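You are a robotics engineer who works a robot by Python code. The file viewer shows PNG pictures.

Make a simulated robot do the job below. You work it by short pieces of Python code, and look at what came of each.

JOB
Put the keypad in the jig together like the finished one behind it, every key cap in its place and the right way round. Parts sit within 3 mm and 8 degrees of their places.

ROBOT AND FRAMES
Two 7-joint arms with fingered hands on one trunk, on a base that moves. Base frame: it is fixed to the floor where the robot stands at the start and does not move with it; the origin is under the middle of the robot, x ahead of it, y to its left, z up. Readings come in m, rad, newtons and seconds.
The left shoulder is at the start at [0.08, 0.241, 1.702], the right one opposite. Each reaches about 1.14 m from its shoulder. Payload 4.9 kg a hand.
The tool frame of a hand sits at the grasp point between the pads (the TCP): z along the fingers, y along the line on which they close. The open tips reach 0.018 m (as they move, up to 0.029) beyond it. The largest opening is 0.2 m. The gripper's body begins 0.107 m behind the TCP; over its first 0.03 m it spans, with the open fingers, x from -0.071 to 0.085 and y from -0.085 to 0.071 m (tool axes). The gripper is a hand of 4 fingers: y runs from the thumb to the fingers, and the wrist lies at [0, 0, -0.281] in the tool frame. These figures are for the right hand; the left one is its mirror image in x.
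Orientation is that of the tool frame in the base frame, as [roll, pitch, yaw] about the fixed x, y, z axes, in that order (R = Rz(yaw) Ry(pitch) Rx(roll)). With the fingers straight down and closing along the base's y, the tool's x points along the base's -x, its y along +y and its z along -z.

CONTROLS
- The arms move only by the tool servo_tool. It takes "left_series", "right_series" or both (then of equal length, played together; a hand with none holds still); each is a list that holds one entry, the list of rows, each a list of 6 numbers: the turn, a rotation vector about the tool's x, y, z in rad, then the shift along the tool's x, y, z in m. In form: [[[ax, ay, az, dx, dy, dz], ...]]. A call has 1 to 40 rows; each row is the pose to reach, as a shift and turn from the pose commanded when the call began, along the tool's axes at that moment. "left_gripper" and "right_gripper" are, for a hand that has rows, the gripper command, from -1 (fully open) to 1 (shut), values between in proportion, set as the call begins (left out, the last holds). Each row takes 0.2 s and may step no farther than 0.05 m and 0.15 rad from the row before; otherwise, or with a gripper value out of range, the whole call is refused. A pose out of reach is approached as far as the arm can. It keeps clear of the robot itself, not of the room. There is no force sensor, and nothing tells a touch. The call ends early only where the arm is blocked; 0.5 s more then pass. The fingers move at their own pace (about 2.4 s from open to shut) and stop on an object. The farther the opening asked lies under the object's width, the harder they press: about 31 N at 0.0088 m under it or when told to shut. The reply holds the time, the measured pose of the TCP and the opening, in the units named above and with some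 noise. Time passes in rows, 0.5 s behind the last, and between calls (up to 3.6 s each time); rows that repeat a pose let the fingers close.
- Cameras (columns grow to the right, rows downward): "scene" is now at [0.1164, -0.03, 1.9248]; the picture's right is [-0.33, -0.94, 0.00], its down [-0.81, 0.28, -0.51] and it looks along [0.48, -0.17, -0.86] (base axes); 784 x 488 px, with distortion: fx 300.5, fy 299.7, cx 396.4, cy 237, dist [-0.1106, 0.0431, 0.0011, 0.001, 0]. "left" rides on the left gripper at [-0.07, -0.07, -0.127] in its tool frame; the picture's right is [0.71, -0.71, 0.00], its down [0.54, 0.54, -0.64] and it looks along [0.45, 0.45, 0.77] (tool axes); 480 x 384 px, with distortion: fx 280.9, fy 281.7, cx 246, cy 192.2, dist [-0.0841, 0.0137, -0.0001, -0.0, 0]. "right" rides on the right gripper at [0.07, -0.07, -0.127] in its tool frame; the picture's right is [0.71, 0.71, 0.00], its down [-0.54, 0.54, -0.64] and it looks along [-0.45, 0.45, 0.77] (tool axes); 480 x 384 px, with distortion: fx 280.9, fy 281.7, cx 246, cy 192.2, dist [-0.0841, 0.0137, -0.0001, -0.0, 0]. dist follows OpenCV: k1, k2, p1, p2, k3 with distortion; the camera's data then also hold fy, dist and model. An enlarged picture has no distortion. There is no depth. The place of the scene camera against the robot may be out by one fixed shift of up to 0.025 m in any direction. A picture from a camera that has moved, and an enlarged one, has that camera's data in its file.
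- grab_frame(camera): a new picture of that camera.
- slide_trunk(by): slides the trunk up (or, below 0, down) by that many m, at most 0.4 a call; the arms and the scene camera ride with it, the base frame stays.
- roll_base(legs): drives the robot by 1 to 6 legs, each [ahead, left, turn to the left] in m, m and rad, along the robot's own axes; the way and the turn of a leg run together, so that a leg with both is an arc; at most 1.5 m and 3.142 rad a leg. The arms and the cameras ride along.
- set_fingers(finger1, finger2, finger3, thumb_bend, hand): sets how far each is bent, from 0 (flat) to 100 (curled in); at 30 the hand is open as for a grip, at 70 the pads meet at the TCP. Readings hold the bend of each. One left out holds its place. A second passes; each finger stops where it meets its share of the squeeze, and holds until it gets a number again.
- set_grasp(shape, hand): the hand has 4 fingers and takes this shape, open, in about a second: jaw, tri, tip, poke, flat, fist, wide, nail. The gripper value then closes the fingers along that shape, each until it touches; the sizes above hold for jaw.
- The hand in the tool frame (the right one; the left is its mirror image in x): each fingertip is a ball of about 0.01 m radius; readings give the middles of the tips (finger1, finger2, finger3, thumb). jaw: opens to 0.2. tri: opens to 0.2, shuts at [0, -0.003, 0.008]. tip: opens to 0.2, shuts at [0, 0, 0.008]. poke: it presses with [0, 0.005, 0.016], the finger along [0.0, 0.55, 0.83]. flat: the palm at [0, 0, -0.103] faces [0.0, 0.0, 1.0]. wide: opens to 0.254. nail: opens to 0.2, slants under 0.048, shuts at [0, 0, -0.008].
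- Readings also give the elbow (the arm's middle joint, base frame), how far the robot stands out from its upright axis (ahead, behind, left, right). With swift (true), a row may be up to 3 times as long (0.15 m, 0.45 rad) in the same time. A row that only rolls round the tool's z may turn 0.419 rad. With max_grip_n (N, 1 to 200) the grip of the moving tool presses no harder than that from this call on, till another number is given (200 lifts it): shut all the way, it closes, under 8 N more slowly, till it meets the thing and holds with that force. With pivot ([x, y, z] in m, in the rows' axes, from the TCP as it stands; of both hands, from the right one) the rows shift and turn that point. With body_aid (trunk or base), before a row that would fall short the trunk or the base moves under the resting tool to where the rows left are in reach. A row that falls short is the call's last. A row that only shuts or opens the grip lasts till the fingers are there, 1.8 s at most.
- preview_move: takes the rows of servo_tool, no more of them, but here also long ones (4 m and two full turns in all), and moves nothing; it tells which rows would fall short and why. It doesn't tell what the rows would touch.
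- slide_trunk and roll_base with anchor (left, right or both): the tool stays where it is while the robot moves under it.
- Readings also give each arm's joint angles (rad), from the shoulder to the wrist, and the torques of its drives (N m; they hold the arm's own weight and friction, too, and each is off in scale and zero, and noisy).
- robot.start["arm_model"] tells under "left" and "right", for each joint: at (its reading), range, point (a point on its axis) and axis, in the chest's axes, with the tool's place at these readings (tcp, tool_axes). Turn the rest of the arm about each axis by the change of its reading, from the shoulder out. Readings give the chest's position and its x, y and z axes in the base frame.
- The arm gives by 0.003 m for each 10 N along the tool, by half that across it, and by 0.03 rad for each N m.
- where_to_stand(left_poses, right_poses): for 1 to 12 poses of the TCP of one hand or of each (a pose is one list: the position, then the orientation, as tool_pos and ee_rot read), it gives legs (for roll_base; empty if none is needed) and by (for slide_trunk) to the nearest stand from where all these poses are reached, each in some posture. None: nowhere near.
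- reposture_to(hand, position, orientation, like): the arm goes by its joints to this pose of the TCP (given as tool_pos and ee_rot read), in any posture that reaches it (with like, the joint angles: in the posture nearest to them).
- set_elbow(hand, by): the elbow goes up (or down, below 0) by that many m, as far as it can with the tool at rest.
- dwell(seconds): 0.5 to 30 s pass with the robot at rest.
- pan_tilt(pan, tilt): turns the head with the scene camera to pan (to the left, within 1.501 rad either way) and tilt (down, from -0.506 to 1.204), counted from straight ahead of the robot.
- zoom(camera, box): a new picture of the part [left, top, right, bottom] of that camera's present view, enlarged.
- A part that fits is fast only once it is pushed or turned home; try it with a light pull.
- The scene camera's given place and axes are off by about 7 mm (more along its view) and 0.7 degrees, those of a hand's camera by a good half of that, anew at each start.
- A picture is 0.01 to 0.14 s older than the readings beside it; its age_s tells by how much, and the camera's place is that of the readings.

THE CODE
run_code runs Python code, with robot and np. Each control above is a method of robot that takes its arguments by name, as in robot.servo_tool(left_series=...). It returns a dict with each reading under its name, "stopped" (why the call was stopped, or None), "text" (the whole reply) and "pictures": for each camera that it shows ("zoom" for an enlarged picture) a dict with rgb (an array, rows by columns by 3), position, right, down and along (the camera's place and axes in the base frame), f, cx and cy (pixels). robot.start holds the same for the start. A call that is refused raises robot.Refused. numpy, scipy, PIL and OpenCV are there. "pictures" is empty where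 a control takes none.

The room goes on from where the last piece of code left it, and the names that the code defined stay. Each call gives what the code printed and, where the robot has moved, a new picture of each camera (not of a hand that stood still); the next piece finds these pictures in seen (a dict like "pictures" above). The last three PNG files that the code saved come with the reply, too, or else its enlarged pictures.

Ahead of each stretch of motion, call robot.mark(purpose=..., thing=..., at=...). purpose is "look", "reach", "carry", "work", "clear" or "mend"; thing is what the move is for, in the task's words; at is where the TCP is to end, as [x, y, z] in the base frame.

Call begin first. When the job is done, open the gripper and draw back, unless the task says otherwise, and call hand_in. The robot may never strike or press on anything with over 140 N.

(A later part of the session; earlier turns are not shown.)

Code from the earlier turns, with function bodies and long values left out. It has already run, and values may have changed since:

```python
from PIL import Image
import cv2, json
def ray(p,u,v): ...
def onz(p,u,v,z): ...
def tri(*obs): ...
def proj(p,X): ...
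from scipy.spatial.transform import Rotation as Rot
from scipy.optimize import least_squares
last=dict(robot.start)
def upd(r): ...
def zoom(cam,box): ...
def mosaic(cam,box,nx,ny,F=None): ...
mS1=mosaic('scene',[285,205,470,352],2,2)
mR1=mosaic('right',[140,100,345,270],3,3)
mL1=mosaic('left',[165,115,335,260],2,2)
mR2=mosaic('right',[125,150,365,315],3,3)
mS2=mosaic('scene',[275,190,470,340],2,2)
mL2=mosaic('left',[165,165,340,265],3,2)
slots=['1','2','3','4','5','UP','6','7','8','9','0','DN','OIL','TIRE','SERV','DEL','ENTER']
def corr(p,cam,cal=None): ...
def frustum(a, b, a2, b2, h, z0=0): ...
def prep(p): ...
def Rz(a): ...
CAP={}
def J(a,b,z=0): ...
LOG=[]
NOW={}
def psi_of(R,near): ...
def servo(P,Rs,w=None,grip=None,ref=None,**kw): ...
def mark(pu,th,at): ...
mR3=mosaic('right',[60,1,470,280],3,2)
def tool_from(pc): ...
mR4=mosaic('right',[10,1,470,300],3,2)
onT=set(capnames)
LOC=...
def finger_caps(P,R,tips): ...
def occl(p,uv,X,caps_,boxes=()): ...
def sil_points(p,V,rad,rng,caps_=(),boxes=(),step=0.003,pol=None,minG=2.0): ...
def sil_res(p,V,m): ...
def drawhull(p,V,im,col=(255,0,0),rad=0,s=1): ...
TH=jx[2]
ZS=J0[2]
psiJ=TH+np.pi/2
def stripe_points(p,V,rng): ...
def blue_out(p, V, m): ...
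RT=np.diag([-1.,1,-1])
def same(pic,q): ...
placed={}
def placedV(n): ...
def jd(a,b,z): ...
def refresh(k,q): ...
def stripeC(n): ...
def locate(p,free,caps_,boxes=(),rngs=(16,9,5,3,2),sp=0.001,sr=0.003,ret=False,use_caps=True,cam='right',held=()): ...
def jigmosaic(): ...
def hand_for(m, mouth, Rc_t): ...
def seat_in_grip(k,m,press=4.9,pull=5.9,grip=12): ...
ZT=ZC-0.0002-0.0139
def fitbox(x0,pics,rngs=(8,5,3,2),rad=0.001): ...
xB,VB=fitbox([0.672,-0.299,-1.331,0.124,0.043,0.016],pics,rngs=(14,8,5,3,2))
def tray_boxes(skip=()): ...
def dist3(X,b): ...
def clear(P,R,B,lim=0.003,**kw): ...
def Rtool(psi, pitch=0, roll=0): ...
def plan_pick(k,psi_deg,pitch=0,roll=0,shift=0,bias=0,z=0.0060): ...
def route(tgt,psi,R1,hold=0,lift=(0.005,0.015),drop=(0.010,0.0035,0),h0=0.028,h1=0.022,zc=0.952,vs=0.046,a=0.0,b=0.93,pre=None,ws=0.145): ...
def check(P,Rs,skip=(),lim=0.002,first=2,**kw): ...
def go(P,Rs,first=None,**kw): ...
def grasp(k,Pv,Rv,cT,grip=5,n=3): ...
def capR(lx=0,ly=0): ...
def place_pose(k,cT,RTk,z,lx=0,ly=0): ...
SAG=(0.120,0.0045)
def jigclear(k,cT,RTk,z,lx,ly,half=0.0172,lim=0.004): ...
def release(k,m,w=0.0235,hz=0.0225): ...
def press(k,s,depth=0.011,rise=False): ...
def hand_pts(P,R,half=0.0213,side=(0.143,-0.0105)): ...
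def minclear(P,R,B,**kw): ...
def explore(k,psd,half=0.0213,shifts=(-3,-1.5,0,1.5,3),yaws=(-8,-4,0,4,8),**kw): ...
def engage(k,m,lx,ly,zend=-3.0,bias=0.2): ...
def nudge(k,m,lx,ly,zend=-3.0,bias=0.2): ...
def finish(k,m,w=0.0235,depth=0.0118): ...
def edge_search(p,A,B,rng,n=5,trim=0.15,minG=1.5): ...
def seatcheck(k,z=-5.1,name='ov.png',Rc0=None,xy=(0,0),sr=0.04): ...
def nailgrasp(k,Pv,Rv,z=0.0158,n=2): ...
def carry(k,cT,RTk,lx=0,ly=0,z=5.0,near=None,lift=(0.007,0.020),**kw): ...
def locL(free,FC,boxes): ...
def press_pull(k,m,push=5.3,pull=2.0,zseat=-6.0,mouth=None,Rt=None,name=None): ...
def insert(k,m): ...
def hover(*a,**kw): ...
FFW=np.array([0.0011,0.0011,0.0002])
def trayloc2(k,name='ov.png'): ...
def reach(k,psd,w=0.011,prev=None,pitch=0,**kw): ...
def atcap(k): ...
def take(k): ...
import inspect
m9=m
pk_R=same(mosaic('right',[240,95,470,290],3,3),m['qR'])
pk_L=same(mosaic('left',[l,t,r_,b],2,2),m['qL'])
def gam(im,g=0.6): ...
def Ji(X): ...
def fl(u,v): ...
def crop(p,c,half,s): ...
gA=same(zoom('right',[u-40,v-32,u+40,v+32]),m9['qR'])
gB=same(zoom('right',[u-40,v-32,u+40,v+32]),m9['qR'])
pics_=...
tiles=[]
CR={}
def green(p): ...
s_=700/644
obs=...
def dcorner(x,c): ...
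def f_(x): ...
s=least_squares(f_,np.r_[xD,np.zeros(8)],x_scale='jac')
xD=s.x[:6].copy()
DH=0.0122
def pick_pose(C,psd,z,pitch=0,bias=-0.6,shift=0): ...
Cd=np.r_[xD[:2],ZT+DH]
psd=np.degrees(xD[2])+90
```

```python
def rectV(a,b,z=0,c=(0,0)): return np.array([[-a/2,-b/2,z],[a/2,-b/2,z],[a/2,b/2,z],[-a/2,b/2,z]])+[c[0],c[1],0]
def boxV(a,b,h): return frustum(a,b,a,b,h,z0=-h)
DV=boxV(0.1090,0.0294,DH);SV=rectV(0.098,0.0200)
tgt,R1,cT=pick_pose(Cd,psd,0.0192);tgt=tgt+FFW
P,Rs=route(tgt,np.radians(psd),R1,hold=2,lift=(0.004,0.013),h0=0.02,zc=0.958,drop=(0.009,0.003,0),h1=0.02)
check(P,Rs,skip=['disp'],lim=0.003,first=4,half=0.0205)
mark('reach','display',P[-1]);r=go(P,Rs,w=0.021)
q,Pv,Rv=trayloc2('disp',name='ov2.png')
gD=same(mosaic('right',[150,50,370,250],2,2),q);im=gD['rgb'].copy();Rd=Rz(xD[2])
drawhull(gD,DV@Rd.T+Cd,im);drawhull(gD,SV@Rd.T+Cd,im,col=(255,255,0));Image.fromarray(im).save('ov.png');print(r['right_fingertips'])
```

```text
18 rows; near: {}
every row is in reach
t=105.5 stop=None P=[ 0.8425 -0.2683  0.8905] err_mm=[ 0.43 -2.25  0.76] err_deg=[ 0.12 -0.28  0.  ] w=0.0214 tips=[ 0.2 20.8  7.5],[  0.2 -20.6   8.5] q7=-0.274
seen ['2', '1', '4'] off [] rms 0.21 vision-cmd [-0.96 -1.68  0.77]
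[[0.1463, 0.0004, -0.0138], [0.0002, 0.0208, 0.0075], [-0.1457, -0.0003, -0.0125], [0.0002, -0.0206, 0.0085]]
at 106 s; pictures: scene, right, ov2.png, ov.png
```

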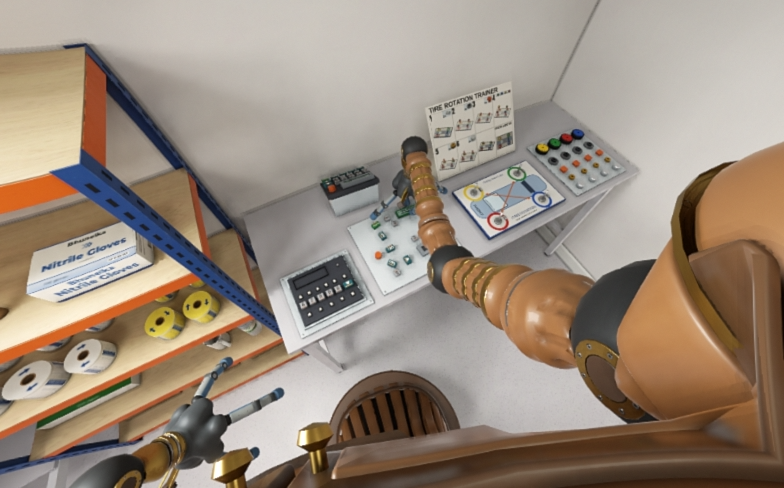

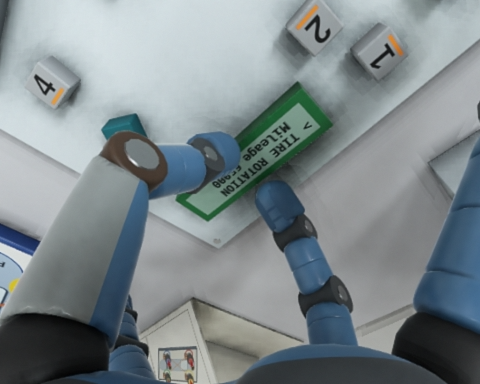

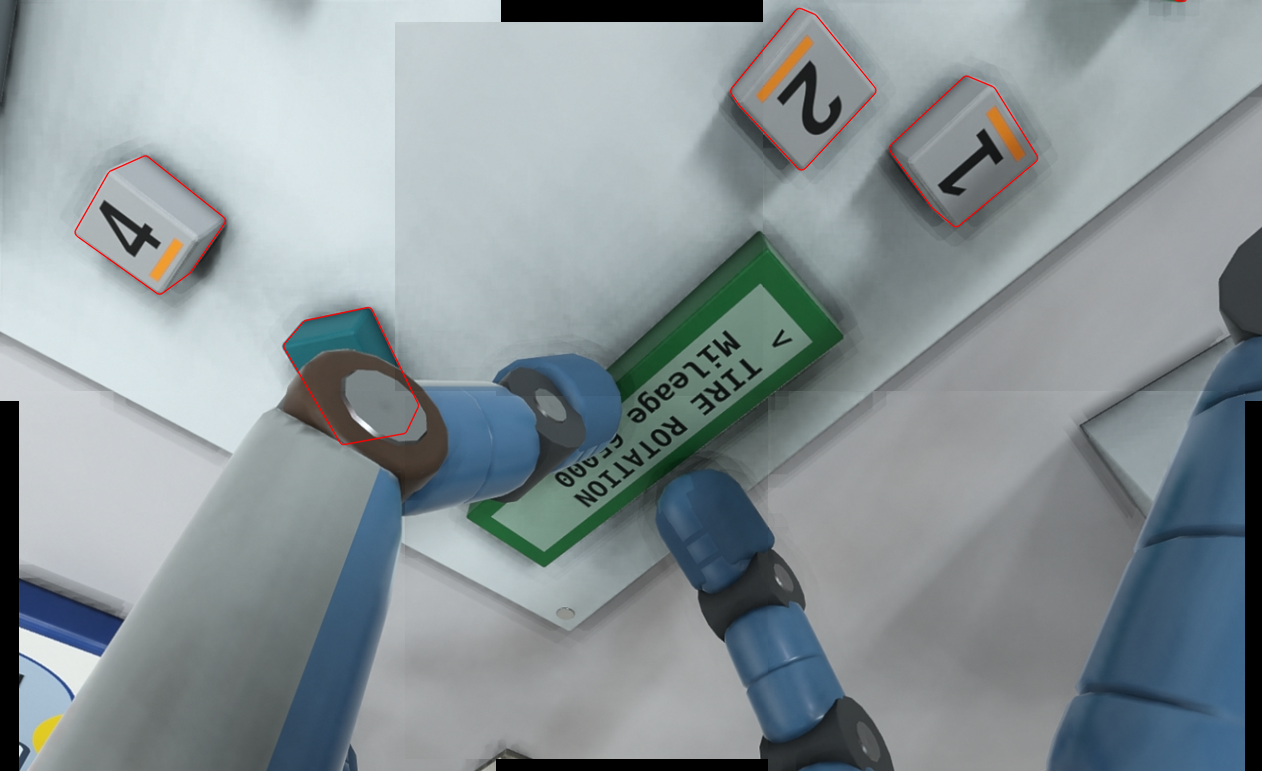

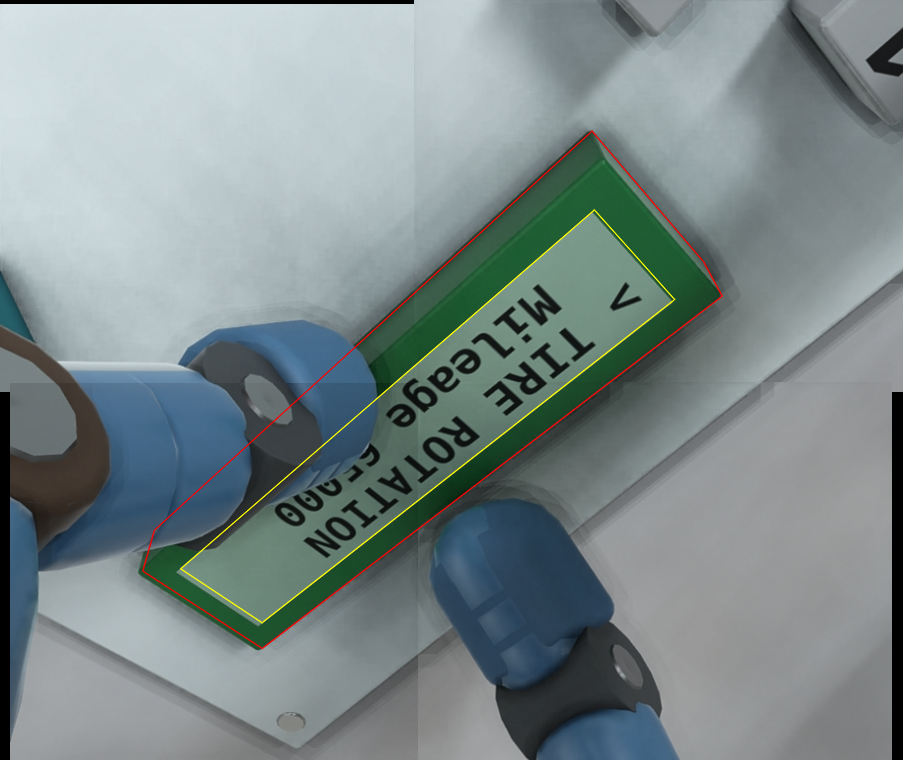

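```python
FC=finger_caps(Pv,Rv,last['right_fingertips'])
def shifted(p,d):
    q={k_:p[k_] for k_ in('f','cx','cy','position','right','down','along')};q['cx']+=d[0];q['cy']+=d[1];return q
PP=[(gD,FC),(dict(corr(mR1,'right')),[]),(dict(corr(mR2,'right')),[])];GG=[green(p_) for p_,_ in PP]
def dm(x): 
    C=np.array([x[0],x[1],ZT+x[5]]);R=Rz(x[2]);return boxV(*x[3:6])@R.T+C,rectV(x[6],x[7],x[8])@R.T+C
x=np.r_[xD[:3],0.109,0.0294,DH,0.098,0.020,0.0001,0,0,s.x[6]*0.7,s.x[7]*0.7,s.x[8]*0.76,s.x[9]*0.76]
for rng in(6,4,3,2):
    MM=[]
    for i,((p_,fc),g_) in enumerate(zip(PP,GG)):
        V,S=dm(x);d=x[9+2*i:11+2*i];a=dict(g_);a.update(shifted(g_,d));b=dict(p_);b.update(shifted(p_,d))
        MM+=[(i,0,sil_points(a,V,0,rng,fc,step=0.003,pol=1,minG=6)),(i,1,sil_points(b,S,0,min(rng,4),fc,step=0.003,pol=1,minG=6))]
    def f_(x):
        VS=dm(x);return np.concatenate([sil_res(shifted(PP[i][0],x[9+2*i:11+2*i]),VS[j],m_) for i,j,m_ in MM if len(m_)]+[x[9:11]/0.3,x[11:]/3,[x[8]/0.0002]])
    s2=least_squares(f_,x,loss='cauchy',f_scale=0.8,x_scale='jac');x=s2.x
print([len(m_) for _,_,m_ in MM],np.median(np.abs(s2.fun)),x[:2],np.degrees(x[2]),(x[3:9]*1000).round(2),x[9:].round(1))
print('sd',np.sqrt(np.diag(np.linalg.inv(s2.jac.T@s2.jac)))[:9]*1000*0.4)
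Cd2=np.array([x[0],x[1],ZT+x[5]]);print('in tool',Rv.T@(Cd2-Pv)*1000,np.degrees(Rot.from_matrix((Rv@RT).T@Rz(x[2])).as_rotvec()))
```

```text
[41, 27, 43, 32, 44, 32] 0.1967384846226281 [ 0.8393 -0.267 ] -84.25044177573318 [109.65  29.41  12.11  97.98  20.03   0.63] [-0.   5.6 -4.8  3.  -4.8 -5.1]
sd [0.07   0.0565 0.4763 0.0448 0.057  0.0674 0.0588 0.0356 0.0391]
in tool [ 0.9219 -1.8089 20.2533] [-0.1932 -0.0509 -0.1535]
at 106 s; pictures: none, as the robot has not moved
```

```python
xD=x[:6].copy();DH=0.0121;DV=boxV(0.1096,0.0294,DH);SV=rectV(0.098,0.020,0.0006);Cd=Cd2
c0,R0=NOW['cmd'];now=Rv.T@(Cd-Pv);d=R0@(now-np.array([0.0003,-0.0005,0.0170]))
mark('reach','display',c0+d);r=servo([c0+d],[R0],ref=NOW['cmd'])
def partfit(C0,Rc0,obs,sp=(.002,.002,.002),sr=0.02,rngs=(10,6,4,3,2)):
    # obs: list of (pic, V, finder(pic,Vworld,rng), weight)
    x=np.zeros(6)
    def T(V,x): return V@(Rc0@Rot.from_rotvec(x[:3]).as_matrix()).T+C0+Rc0@x[3:]
    for rng in rngs:
        M=[(p,V,fn(p,T(V,x),rng),w) for p,V,fn,w in obs]
        def f(x): return np.concatenate([sil_res(p,T(V,x),m)*m[:,5]*w/0.8 for p,V,m,w in M if len(m)]+[x[:3]/sr,x[3:]/np.array(sp)])
        s=least_squares(f,x,loss='cauchy',f_scale=max(1,rng/4),x_scale='jac');x=s.x
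    sd=np.sqrt(np.diag(np.linalg.inv(s.jac.T@s.jac)))
    print('n',[len(m[2]) for m in M],'med',np.median(np.abs(s.fun[:-6])).round(2),'sd',(sd*[57.3,57.3,57.3,1000,1000,1000]).round(2))
    return C0+Rc0@x[3:],Rc0@Rot.from_rotvec(x[:3]).as_matrix(),M
def overlay(p,Vs,M=(),g=1.0):
    im=gam(p['rgb'],g).copy()
    for V,c in zip(Vs,[(255,0,0),(255,255,0),(255,0,255),(0,255,255),(255,128,0)]): drawhull(p,V,im,col=c)
    for p2,V,m,w in M:
        if p2['cx']==p['cx'] and p2['f']==p['f']:
            for r in m: cv2.circle(im,(int(round(r[2])),int(round(r[3]))),2,(0,255,0),-1)
    return im
def disp_in_hand(cT,RTk,q=None,name='ov.png',**kw):
    g=mosaic('right',[150,50,370,250],2,2);g=corr(g,'right') if q is None else same(g,q);P_,R_=tool_from(g);FC=finger_caps(P_,R_,last['right_fingertips'])
    C,Rc,M=partfit(P_+R_@cT,R_@RTk,[(green(g),DV,lambda p,V,r:sil_points(p,V,0,r,FC,pol=1,minG=6),1),(g,SV,lambda p,V,r:sil_points(p,V,0,min(r,6),FC,pol=1,minG=6),1)],**kw)
    Image.fromarray(overlay(g,[DV@Rc.T+C,SV@Rc.T+C],M)).save(name)
    c=R_.T@(C-P_);print('in tool',(c*1000).round(2),np.degrees(Rot.from_matrix((R_@RT).T@Rc).as_rotvec()).round(2));return c,R_.T@Rc,C,Rc,g,M
cT,RTk,*_=disp_in_hand(np.array([0.0003,-0.0005,0.0170]),RT)
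```

```text
t=106.1 stop=None P=[ 0.8403 -0.2671  0.8859] err_mm=[-0.37 -1.51 -0.6 ] err_deg=[ 0.17 -0.31  0.15] w=0.0214 tips=[ 0.2 20.8  7.5],[  0.2 -20.6   8.5] q7=-0.272
n [37, 29] med 0.17 sd [0.26 0.15 0.09 0.04 0.09 0.16]
in tool [-0.07 -0.46 15.07] [-0.46  0.38  0.13]
at 106 s; pictures: scene, right, ov.png
```

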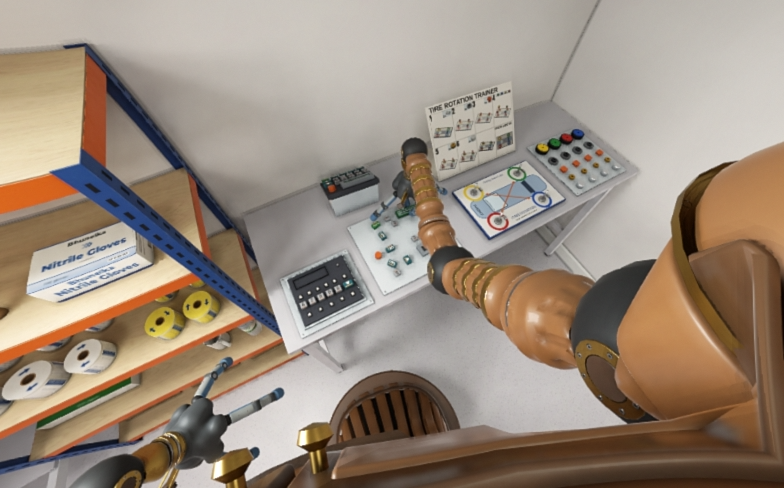

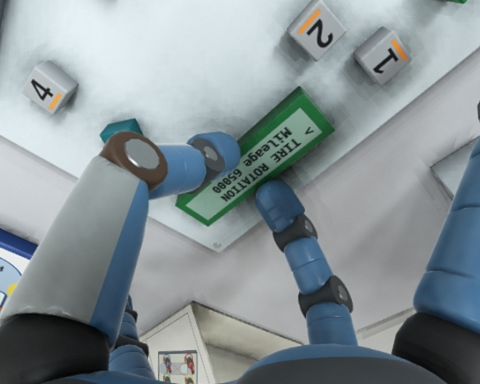

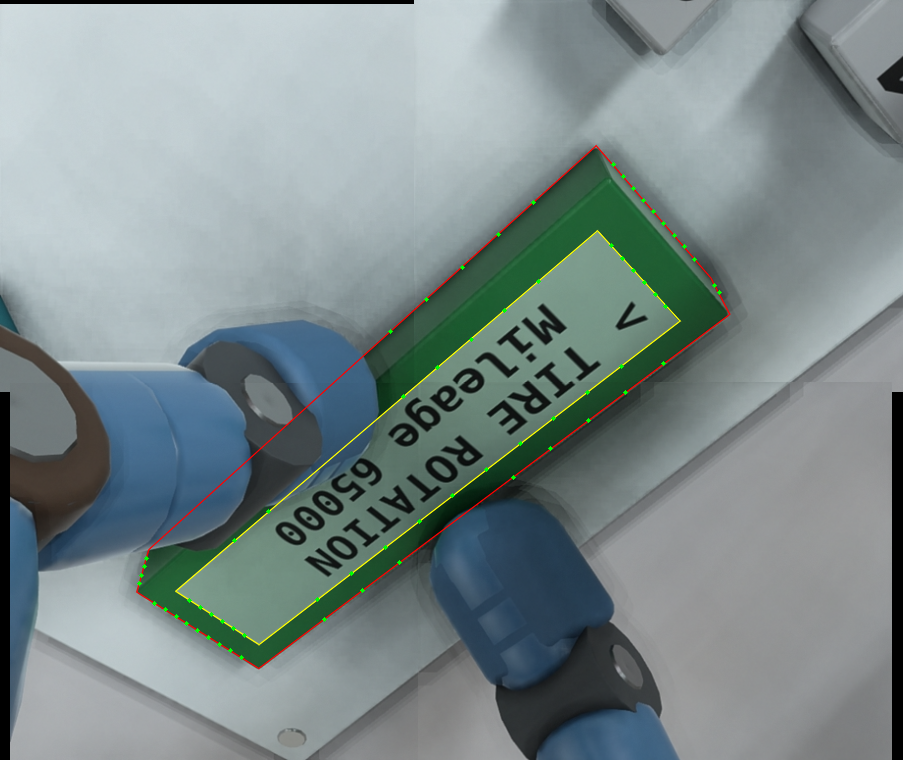

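```python
c0,R0=NOW['cmd'];t_=c0+[0,0,0.0013]
r=servo([t_]*2,[R0]*2,w=0.0,grip=200,ref=NOW['cmd']);print(r['right_fingertips'])
cT,RTk,*_=disp_in_hand(np.array([0.0,-0.0005,0.016]),RT)
```

```text
t=107.0 stop=None P=[ 0.8409 -0.2664  0.8881] err_mm=[ 0.21 -0.76  0.3 ] err_deg=[ 0.13 -0.27  0.12] w=0.0143 tips=[-0.3 16.5  7. ],[  0.  -15.    6.7] q7=-0.272
[[0.1398, 0.0002, -0.0074], [-0.0003, 0.0165, 0.007], [-0.1412, -0.0006, -0.0096], [0.0, -0.015, 0.0067]]
n [34, 27] med 0.15 sd [0.3  0.15 0.09 0.04 0.09 0.16]
in tool [-0.73 -2.04 16.15] [-0.47  0.37  0.4 ]
at 107 s; pictures: scene, right, ov.png
```

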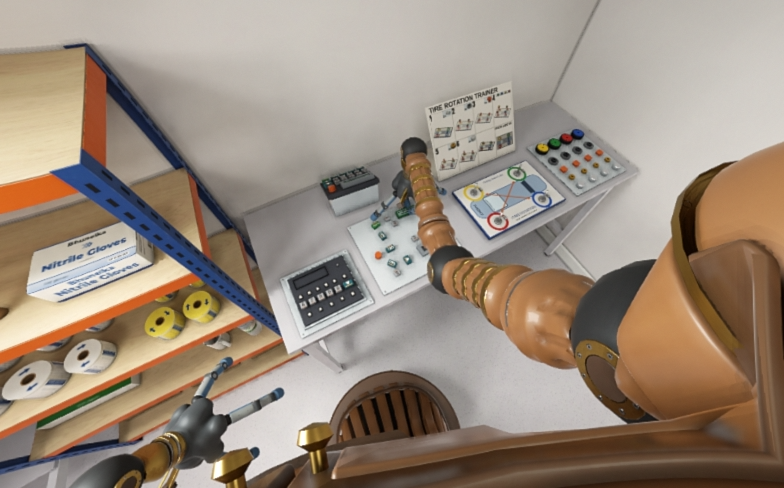

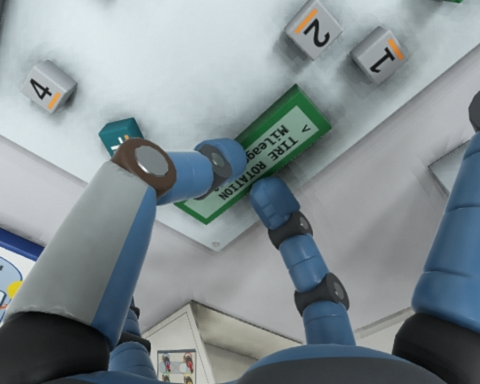

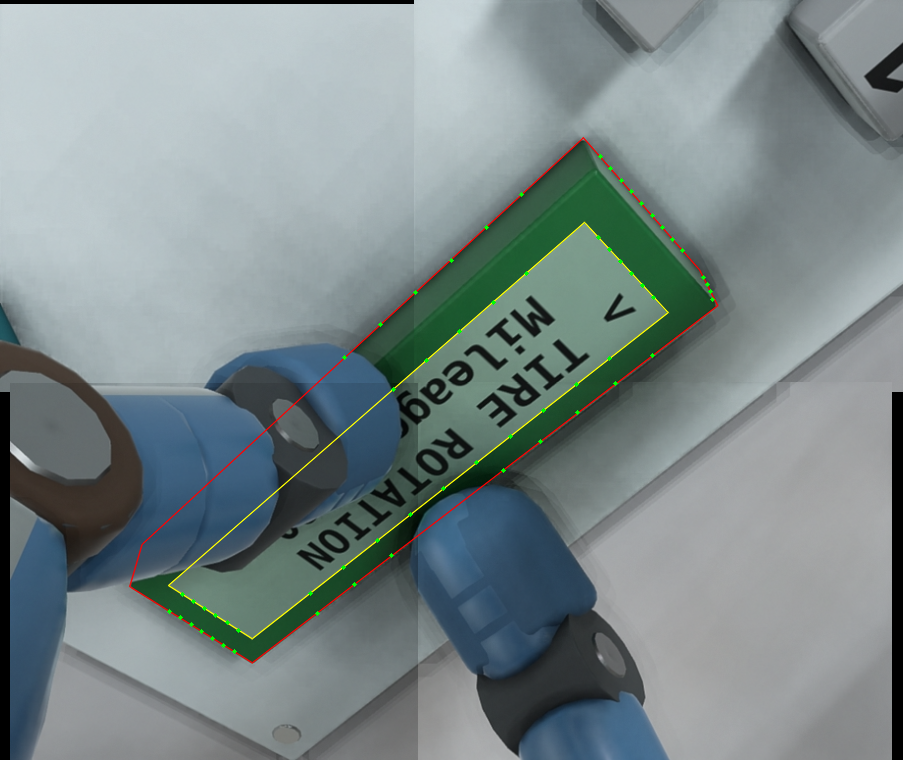

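```python
r=upd(robot.grab_frame(camera='right'));print(r['time'],r['right_fingertips'],r['right_gripper_width'])
cT,RTk,*_=disp_in_hand(cT,RTk,name='ov2.png')
# the rim from both cameras, taken a moment ago
ZH=ZS-0.0076
def JJ(a,b,z): return J(a/1000,b/1000,ZS+z/1000)
for n,(a,b) in dict(wall_top=((1066,197),(314,418)),).items(): print(n,Ji(tri((pk_R,*a),(pk_L,*fl(*b)))[0]))
s_=1.6
for n,uv in dict(bottom=(362,213),walltop=(388,240),ridge=(404,266),inner=(394,287),floorBL=(484,492)).items():
    o,d=ray(gA,uv[0]/s_,uv[1]/s_);print(n,[Ji(o+d*(ZS+z/1000-o[2])/d[2]) for z in(-7.7,-4.7,-3.7,-2.7)])
for n,uv in dict(floorBR=(1162-768,287),walltop=(1169-768,320),ridge=(1160-768,340)).items():
    o,d=ray(gB,uv[0]/s_,uv[1]/s_);print(n,[Ji(o+d*(ZS+z/1000-o[2])/d[2]) for z in(-7.7,-4.7,-3.7,-2.7)])
gl=same(zoom('left',[286,208,322,236]),m9['qL']);Image.fromarray(cv2.resize(gam(gl['rgb'][::-1,::-1],0.6),None,fx=2.5,fy=2.5,interpolation=cv2.INTER_CUBIC)).save('ov.png')
```

```text
Traceback (most recent call last):
  File "code104", line 1, in <module>
    r=upd(robot.grab_frame(camera='right'));print(r['time'],r['right_fingertips'],r['right_gripper_width'])
                                                  ~^^^^^^^^
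KeyError: 'time'
at 107 s; pictures: none, as the robot has not moved
```

```python
cT,RTk,*_=disp_in_hand(cT,RTk,name='ov2.png')
ZH=ZS-0.0076
def JJ(a,b,z): return J(a/1000,b/1000,ZS+z/1000)
for n,(a,b) in dict(wall_top=((1066,197),(314,418)),).items(): print(n,Ji(tri((pk_R,*a),(pk_L,*fl(*b)))[0]))
s_=1.6
for n,uv in dict(bottom=(362,213),walltop=(388,240),ridge=(404,266),inner=(394,287),floorBL=(484,492)).items():
    o,d=ray(gA,uv[0]/s_,uv[1]/s_);print(n,[Ji(o+d*(ZS+z/1000-o[2])/d[2]) for z in(-7.7,-4.7,-3.7,-2.7)])
for n,uv in dict(floorBR=(1162-768,287),walltop=(1169-768,320),ridge=(1160-768,340)).items():
    o,d=ray(gB,uv[0]/s_,uv[1]/s_);print(n,[Ji(o+d*(ZS+z/1000-o[2])/d[2]) for z in(-7.7,-4.7,-3.7,-2.7)])
mLp=mosaic('left',[200,195,330,262],3,2);qL0=locate(corr(mLp,'left'),[n for n in slots if n not in placed],[],[placedV(n) for n in placed],rngs=(8,5,3,2),cam='left')
Image.fromarray(gam(mLp['rgb'][::-1,::-1],0.7)).save('ov.png');print(mLp['rgb'].shape)
```

```text
n [33, 27] med 0.16 sd [0.3  0.14 0.09 0.04 0.09 0.16]
in tool [-0.74 -2.03 16.17] [-0.48  0.36  0.4 ]
wall_top [-6.29 64.55 -4.34]
bottom [array([-6.53, 64.42, -7.7 ]), array([-6.06, 61.46, -4.7 ]), array([-5.9 , 60.47, -3.7 ]), array([-5.75, 59.48, -2.7 ])]
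walltop [array([-7.03, 68.23, -7.7 ]), array([-6.55, 65.18, -4.7 ]), array([-6.39, 64.17, -3.7 ]), array([-6.23, 63.15, -2.7 ])]
ridge [array([-7.04, 71.44, -7.7 ]), array([-6.56, 68.33, -4.7 ]), array([-6.4, 67.3, -3.7]), array([-6.24, 66.26, -2.7 ])]
inner [array([-5.82, 72.74, -7.7 ]), array([-5.36, 69.61, -4.7 ]), array([-5.21, 68.56, -3.7 ]), array([-5.06, 67.52, -2.7 ])]
floorBL [array([-3.71, 98.34, -7.7 ]), array([-3.29, 94.7 , -4.7 ]), array([-3.16, 93.48, -3.7 ]), array([-3.02, 92.27, -2.7 ])]
floorBR [array([106.64,  98.25,  -7.7 ]), array([104.86,  94.61,  -4.7 ]), array([104.27,  93.4 ,  -3.7 ]), array([103.67,  92.18,  -2.7 ])]
walltop [array([109.16, 102.85,  -7.7 ]), array([107.33,  99.11,  -4.7 ]), array([106.72,  97.87,  -3.7 ]), array([106.11,  96.63,  -2.7 ])]
ridge [array([111.55, 104.71,  -7.7 ]), array([109.68, 100.94,  -4.7 ]), array([109.05,  99.68,  -3.7 ]), array([108.42,  98.43,  -2.7 ])]
locate left ['1', '2', '3', '4', '5', 'UP', 'OIL', 'TIRE', 'SERV', 'DEL', 'ENTER'] d [-0.1  2.7  0.3 -1.4  0.3  0.5] med 0.22
(739, 1398, 3)
at 107 s; pictures: ov2.png, ov.png
```

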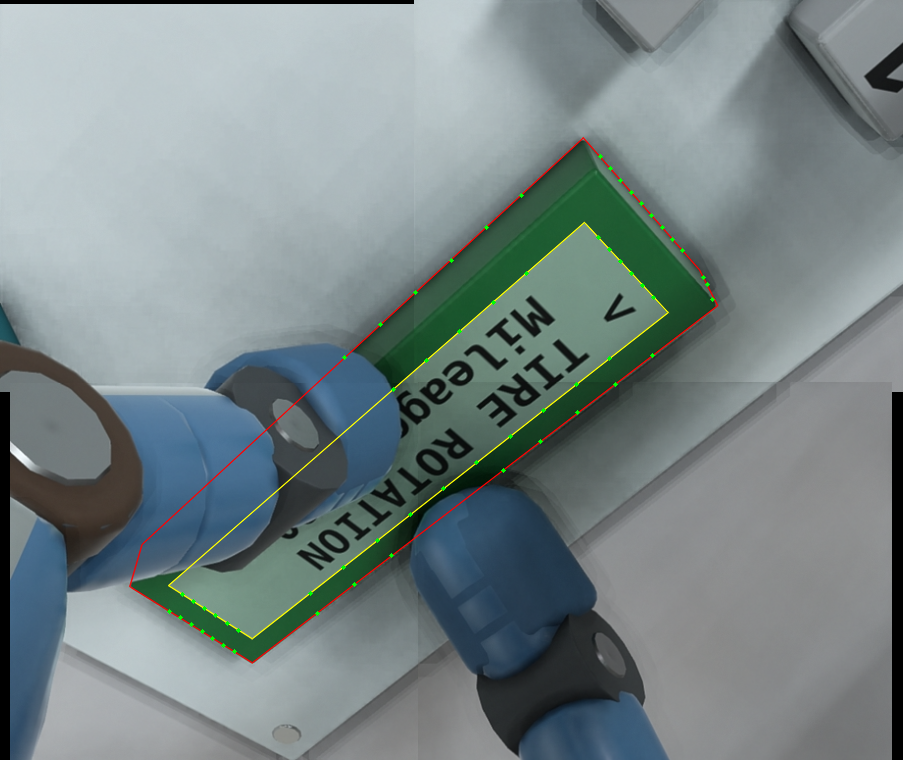

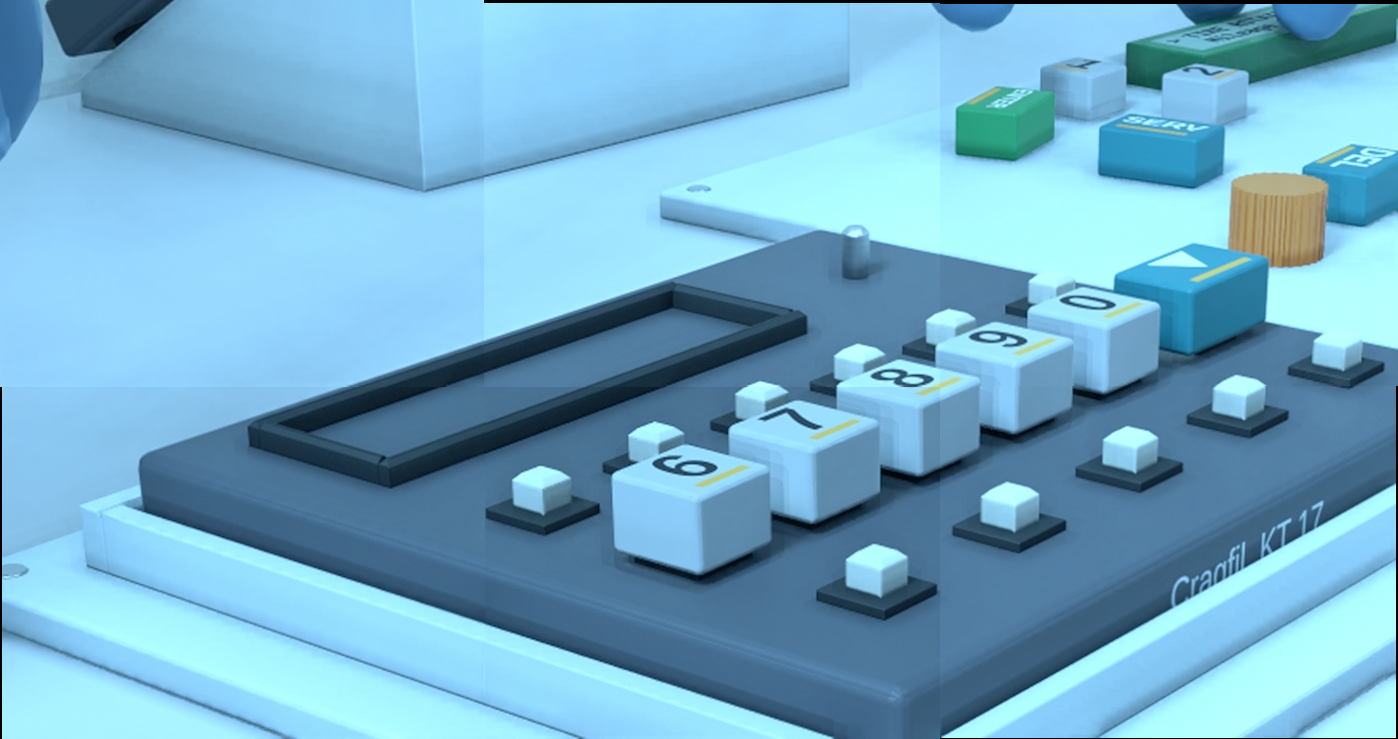

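```python
PK=JJ(51.5,82.7,-7.7)   # pocket floor centre
def place_at(mouth,h,cT,RTk,z,Rc=None):
    Rc=capR() if Rc is None else Rc;C=mouth+[0,0,z/1000]+Rc@[0,0,h];R=Rc@RTk.T;return C-R@cT,R
def carry2(mouth,h,V,cT,RTk,z,near=None,lift=(0.007,0.020),half=0.016,skip=(),side=SAG,**kw):
    tgt,R1=place_at(mouth,h,cT,RTk,z);psi=psi_of(R1,psiJ if near is None else near)
    a=dict(drop=(0.007,0.002,0),h1=0.016,zc=0.968);a.update(kw)
    P,Rs=route(tgt,psi,R1,lift=lift,**a)
    check(P,Rs,skip=skip,lim=0.002,first=1,half=half,side=side)
    B=tray_boxes(skip);Vb=np.vstack([V[:4]*t+np.roll(V[:4],1,0)*(1-t) for t in np.linspace(0,1,8)])
    print('part clearance',min((dist3(P_+(cT+Vb@RTk.T)@R_.T,b),n) for P_,R_ in zip(P[1:-3],Rs[1:-3]) for n,b in B.items()))
    return P,Rs
cTd=np.array([-0.0007,-0.0012,0.0162]);RTd=Rot.from_rotvec(np.radians([0,0.2,0.0])).as_matrix()@RT@Rot.from_rotvec(np.radians([0,0,0.4])).as_matrix()
P,Rs=carry2(PK,DH,DV,cTd,RTd,9.5,skip=['disp'])
mark('carry','display',P[-1]);r=go(P,Rs);print(r['right_fingertips'])
cT,RTk,*_=disp_in_hand(cTd,RTd,name='ov2.png',rngs=(16,10,6,4,3,2),sr=0.04)
```

```text
16 rows; near: {}
every row is in reach
part clearance (np.float64(0.016526425824027993), '2')
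t=110.6 stop=None P=[0.674  0.1403 0.9177] err_mm=[ 0.62 -2.63 -0.79] err_deg=[ 0.35  0.06 -0.27] w=0.0132 tips=[-0.3 16.   8. ],[ -0.1 -14.3   7.7] q7=0.442
[[0.1284, -0.0002, 0.0002], [-0.0003, 0.016, 0.008], [-0.1174, 0.0, 0.0067], [-0.0001, -0.0143, 0.0077]]
n [34, 26] med 0.38 sd [0.45 0.17 0.11 0.05 0.12 0.21]
in tool [-0.5  -2.23 15.7 ] [-1.62  0.97  0.69]
at 111 s; pictures: scene, right, ov2.png
```

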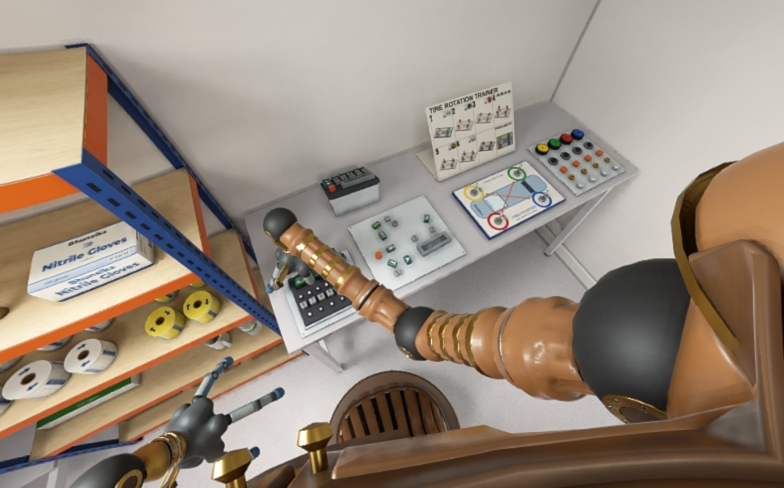

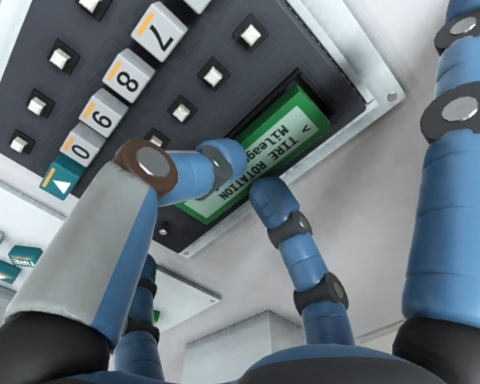

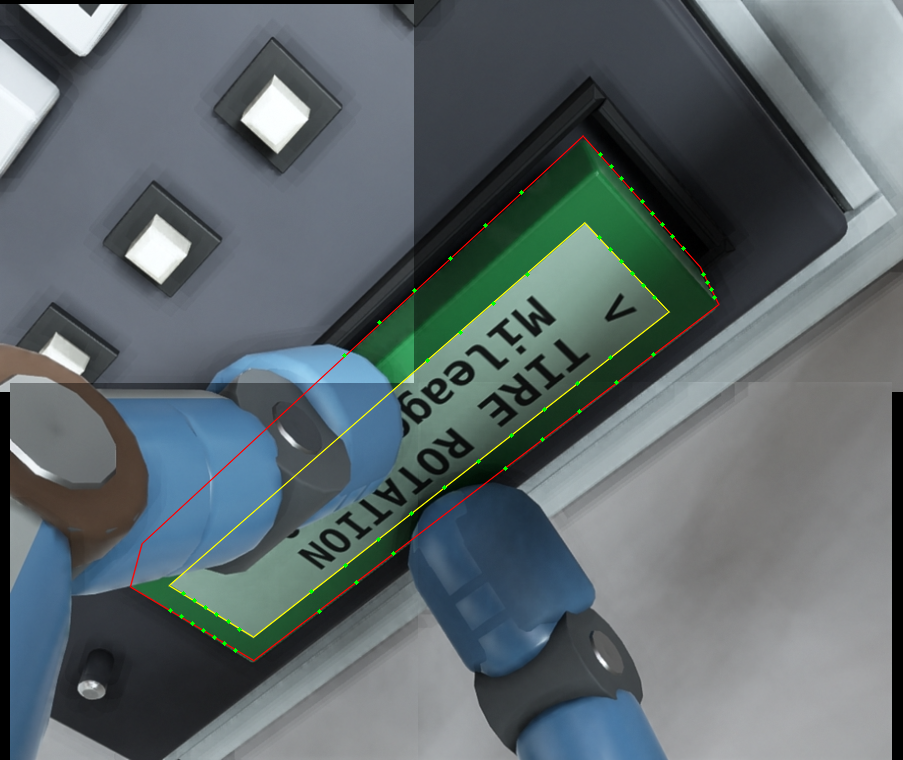

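```python
def rimV(): return np.vstack([rectV(0.116,0.0364),rectV(0.116,0.0364,0.0036)])@Rz(TH).T+PK
def bothcams(held,box=None):
    free=[n for n in slots if n not in placed];mR=jigmosaic();P_,R_=tool_from(corr(mR,'right'));tips=last['right_fingertips'];FC=finger_caps(P_,R_,tips)
    pb=[placedV(n) for n in placed if n in LOC]+list(OTHER.values())
    qR=locate(corr(mR,'right'),free,FC,held+pb,rngs=(14,8,4,2,2),held=held);Pv,Rv=tool_from(qR);FC=finger_caps(Pv,Rv,tips)
    qL=locate(corr(mosaic('left',[185,185,330,258],3,2),'left'),free,FC,held+pb,rngs=(8,5,3,2),cam='left')
    print('vision-cmd',((Pv-NOW['cmd'][0])*1000).round(2));return qR,qL,Pv,Rv,FC,pb
OTHER={}
def rep(C,Rc,h,mouth):
    e=(C+Rc@[0,0,-h]-mouth)@Rz(TH)*1000;rv=np.degrees(Rot.from_matrix(Rz(TH).T@Rc).as_rotvec());print('bottom - seat (right,back,z) mm',e.round(2),'rot deg',rv.round(2));return e,rv
def disp_hover(cT,RTk):
    P_,R_=tool_from(corr(NOW['pic'],'right'));qR,qL,Pv,Rv,FC,pb=bothcams([DV@(R_@RTk).T+P_+R_@cT])
    g=same(mosaic('right',[150,50,370,250],2,2),qR);gl=same(mosaic('left',[245,195,320,240],2,1),qL)
    oR=[(g,DV,lambda p,V,r:blue_out(p,V,sil_points(p,V,0,min(r,4),FC,minG=4)),0.7),(g,SV,lambda p,V,r:sil_points(p,V,0,min(r,6),FC,pol=1,minG=6),1)]
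    C,Rc,M=partfit(Pv+Rv@cT,Rv@RTk,oR,sp=(.001,.001,.001),sr=0.01);rep(C,Rc,DH,PK)
    oL=[(green(gl) if 0 else gl,DV,lambda p,V,r:sil_points(p,V,0,r,FC,pb,minG=4),1.2),(gl,SV,lambda p,V,r:sil_points(p,V,0,min(r,4),FC,pol=1,minG=6),1.0)]
    C,Rc,M=partfit(C,Rc,oR+oL,sp=(.001,.001,.001),sr=0.01,rngs=(7,5,3,2));e,rv=rep(C,Rc,DH,PK)
    Vs=[DV@Rc.T+C,SV@Rc.T+C,rimV()];Image.fromarray(overlay(g,Vs,M,0.6)).save('ov2.png')
    Image.fromarray(cv2.resize(overlay(gl,Vs,M,0.7)[::-1,::-1],None,fx=1.5,fy=1.5,interpolation=cv2.INTER_CUBIC)).save('ov.png')
    c=Rv.T@(C-Pv);print('in tool',(c*1000).round(2),np.degrees(Rot.from_matrix((Rv@RT).T@Rc).as_rotvec()).round(2))
    return dict(C=C,Rc=Rc,e=e,rv=rv,capT=c,RT=Rv.T@Rc,Pv=Pv,Rv=Rv,qR=qR,qL=qL,h=DH,g=g,gl=gl,cmd=NOW['cmd'][0].copy())
m=disp_hover(np.array([-0.0007,-0.002,0.0162]),RTd)
```

```text
locate right ['1', '2', '3', '4', 'SERV', 'DEL', 'ENTER', 'sDN', 's7', 's0', 's8', 's9'] d [ 3.  -0.8  1.7  0.2  0.3  0.1] med 0.25
locate left ['1', '2', '3', '4', '5', 'UP', 'OIL', 'TIRE', 'SERV', 'DEL', 'ENTER'] d [-1.   2.9  0.9 -1.6 -0.   0.8] med 0.18
vision-cmd [ 0.62 -2.54 -0.96]
n [34, 26] med 0.25 sd [0.42 0.17 0.12 0.05 0.12 0.21]
bottom - seat (right,back,z) mm [ 2.36 -0.74  8.29] rot deg [-1.09  0.6  -0.44]
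n [34, 26, 31, 16] med 0.38 sd [0.25 0.07 0.1  0.05 0.06 0.06]
bottom - seat (right,back,z) mm [ 2.49 -0.41  7.86] rot deg [-0.62  0.21 -0.59]
in tool [-0.78 -1.63 16.87] [-0.51 -0.1   0.18]
at 111 s; pictures: ov2.png, ov.png
```

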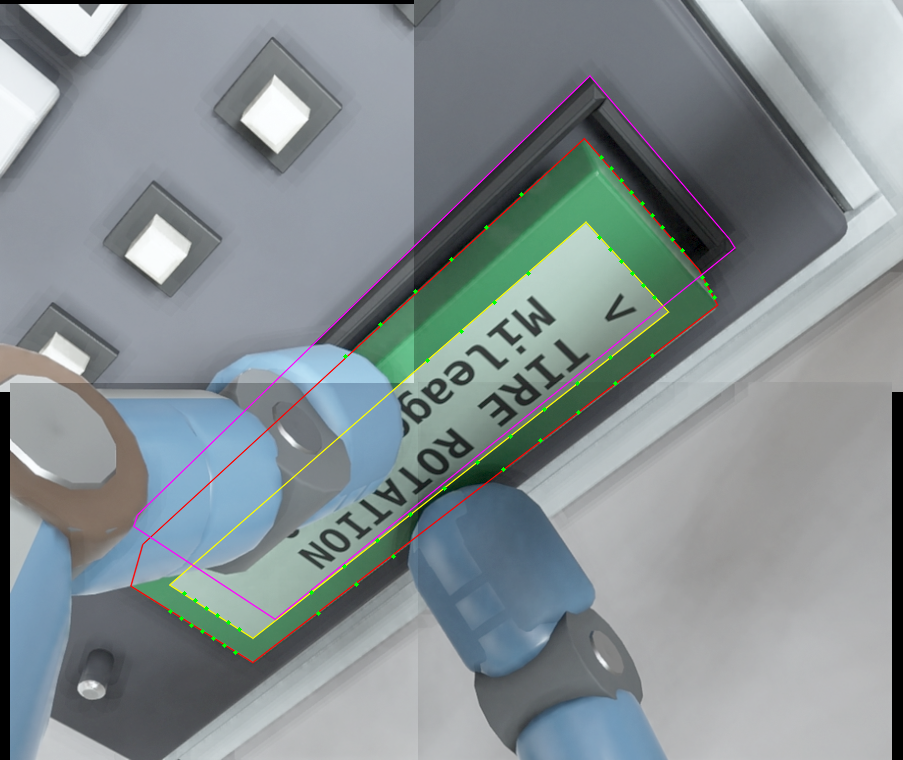

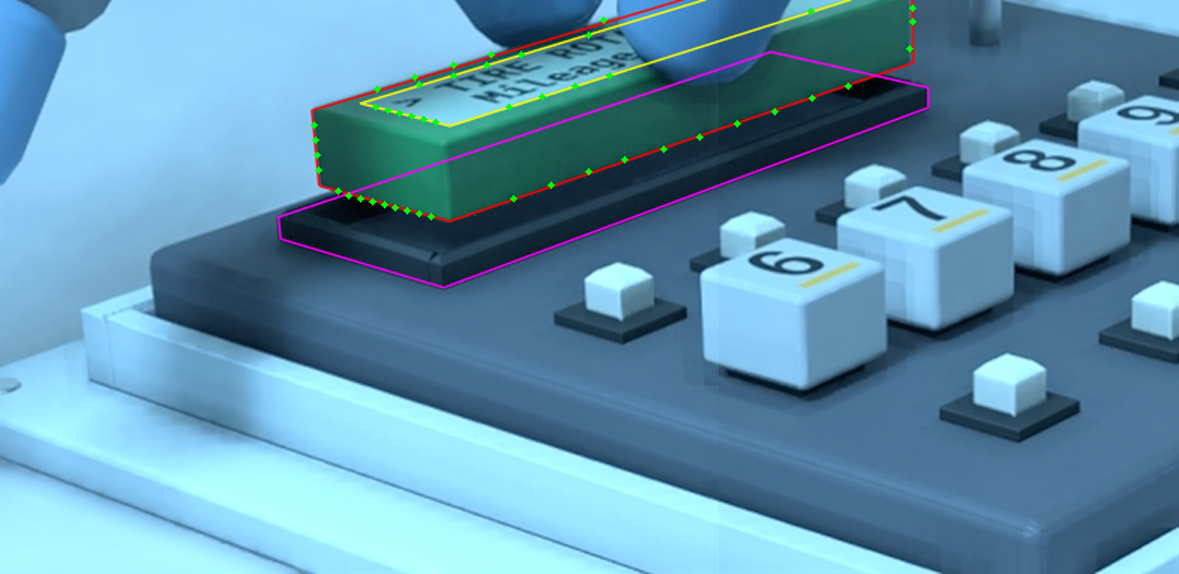

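```python
PR=[hand_for(m,PK+[0,0,z/1000],capR()) for z in (7.4,6.2,4.0,1.5)]
mark('carry','display',PR[-1][0]);r=servo([a for a,b in PR],[b for a,b in PR],ref=NOW['cmd']);print(r['right_fingertips'])
m2=disp_hover(m['capT'],m['RT'])
```

```text
t=111.7 stop=None P=[0.6724 0.1448 0.9147] err_mm=[-0.59 -0.71  2.52] err_deg=[ 0.05  0.03 -0.02] w=0.0132 tips=[-0.3 16.   8. ],[ -0.1 -14.3   7.7] q7=0.438
[[0.1284, -0.0002, 0.0002], [-0.0003, 0.016, 0.008], [-0.1174, 0.0, 0.0067], [-0.0001, -0.0143, 0.0077]]
locate right ['1', '2', '3', 'SERV', 'DEL', 'ENTER', 'sDN', 's7', 's0', 's8', 's9'] d [ 3.4  0.6  2.8 -0.1  1.7  2.2] med 0.27
locate left ['1', '2', '3', '4', '5', 'UP', 'OIL', 'TIRE', 'SERV', 'DEL', 'ENTER'] d [-0.9  2.8  0.8 -1.5 -0.   0.7] med 0.2
vision-cmd [ 1.32 -2.04  1.59]
n [34, 26] med 0.27 sd [0.36 0.17 0.12 0.05 0.12 0.21]
bottom - seat (right,back,z) mm [-0.37  0.56  4.34] rot deg [-0.19  0.36  0.29]
n [34, 26, 27, 19] med 0.42 sd [0.26 0.07 0.13 0.05 0.08 0.06]
bottom - seat (right,back,z) mm [-0.28  0.84  4.03] rot deg [ 0.2  -0.02  0.22]
in tool [-0.8  -1.62 16.9 ] [-0.35  0.11  0.15]
at 112 s; pictures: scene, right, ov2.png, ov.png
```

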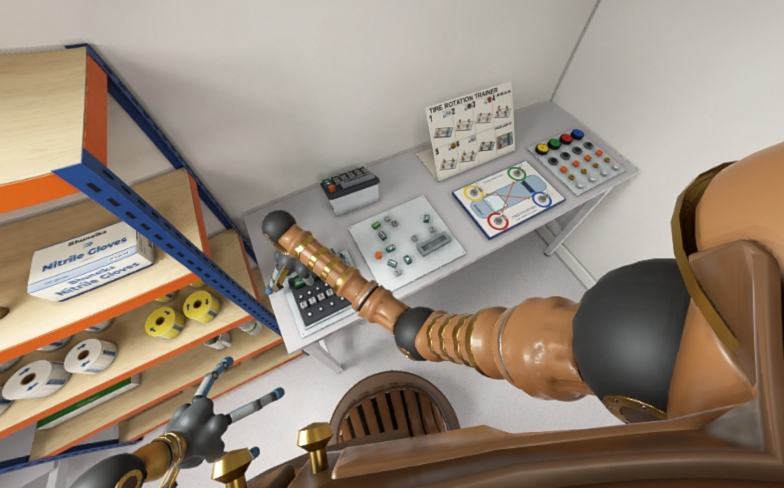

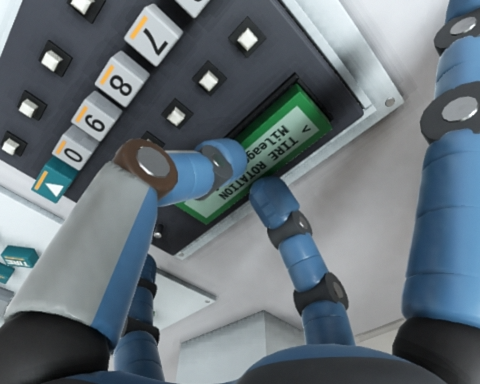

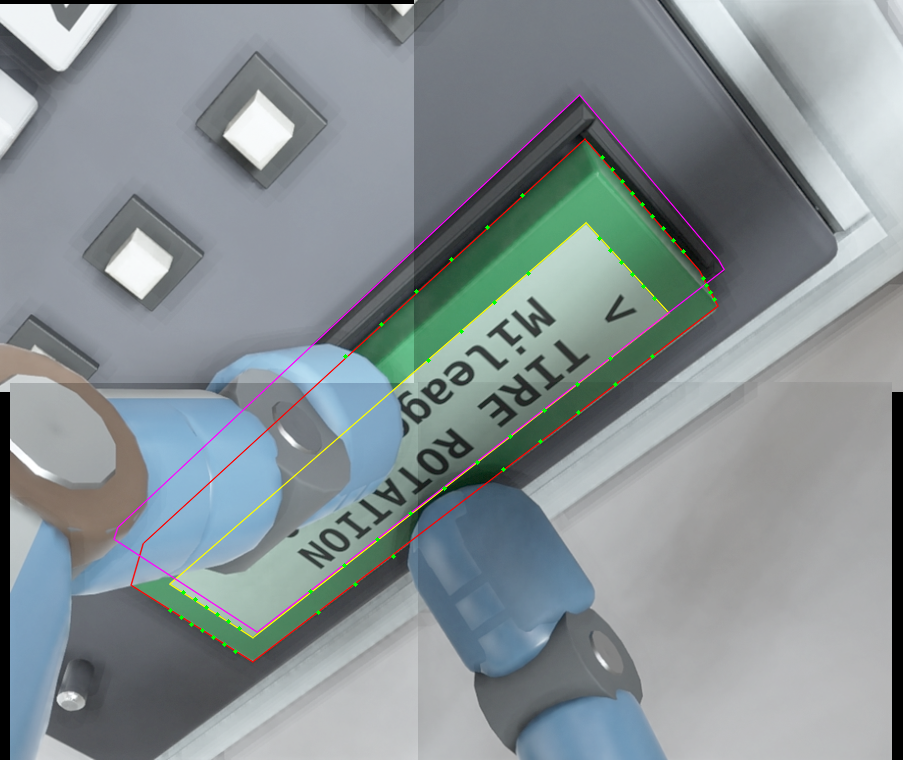

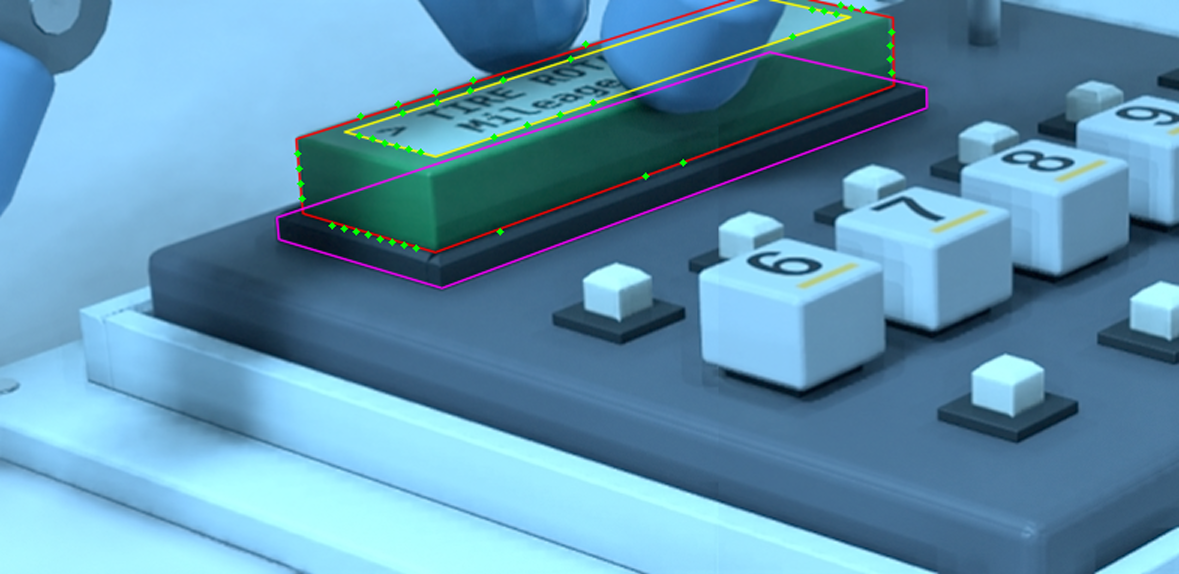

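```python
PR=[hand_for(m2,PK+jd(0,-0.25,z),capR()) for z in (5.6,4.8,3.2,2.0)]
mark('carry','display',PR[-1][0]);r=servo([a for a,b in PR],[b for a,b in PR],ref=NOW['cmd']);print(r['right_fingertips'])
m3=disp_hover(m2['capT'],m2['RT'])
```

```text
t=112.7 stop=None P=[0.6714 0.1434 0.9124] err_mm=[-0.71 -1.59  2.25] err_deg=[ 0.11 -0.19  0.11] w=0.0132 tips=[-0.3 16.   8. ],[ -0.1 -14.3   7.7] q7=0.44
[[0.1284, -0.0002, 0.0002], [-0.0003, 0.016, 0.008], [-0.1174, 0.0, 0.0067], [-0.0001, -0.0143, 0.0077]]
locate right ['1', '2', '3', 'SERV', 'DEL', 'ENTER', 'sDN', 's7', 's0', 's8', 's9'] d [2.4 1.3 3.1 0.8 1.2 1.4] med 0.27
locate left ['1', '2', '3', '4', '5', 'UP', 'OIL', 'TIRE', 'SERV', 'DEL', 'ENTER'] d [-0.9  2.9  0.9 -1.5  0.   0.9] med 0.19
vision-cmd [ 1.19 -1.64  1.73]
n [33, 26] med 0.28 sd [0.41 0.17 0.12 0.06 0.13 0.22]
bottom - seat (right,back,z) mm [-0.82 -0.37  2.38] rot deg [-0.14  2.66  0.07]
n [33, 27, 34, 19] med 0.45 sd [0.25 0.06 0.12 0.05 0.07 0.06]
bottom - seat (right,back,z) mm [-0.76 -0.23  2.24] rot deg [0.05 2.46 0.03]
in tool [-0.98 -1.64 16.79] [-0.6   2.55  0.03]
at 113 s; pictures: scene, ov2.png, ov.png
```

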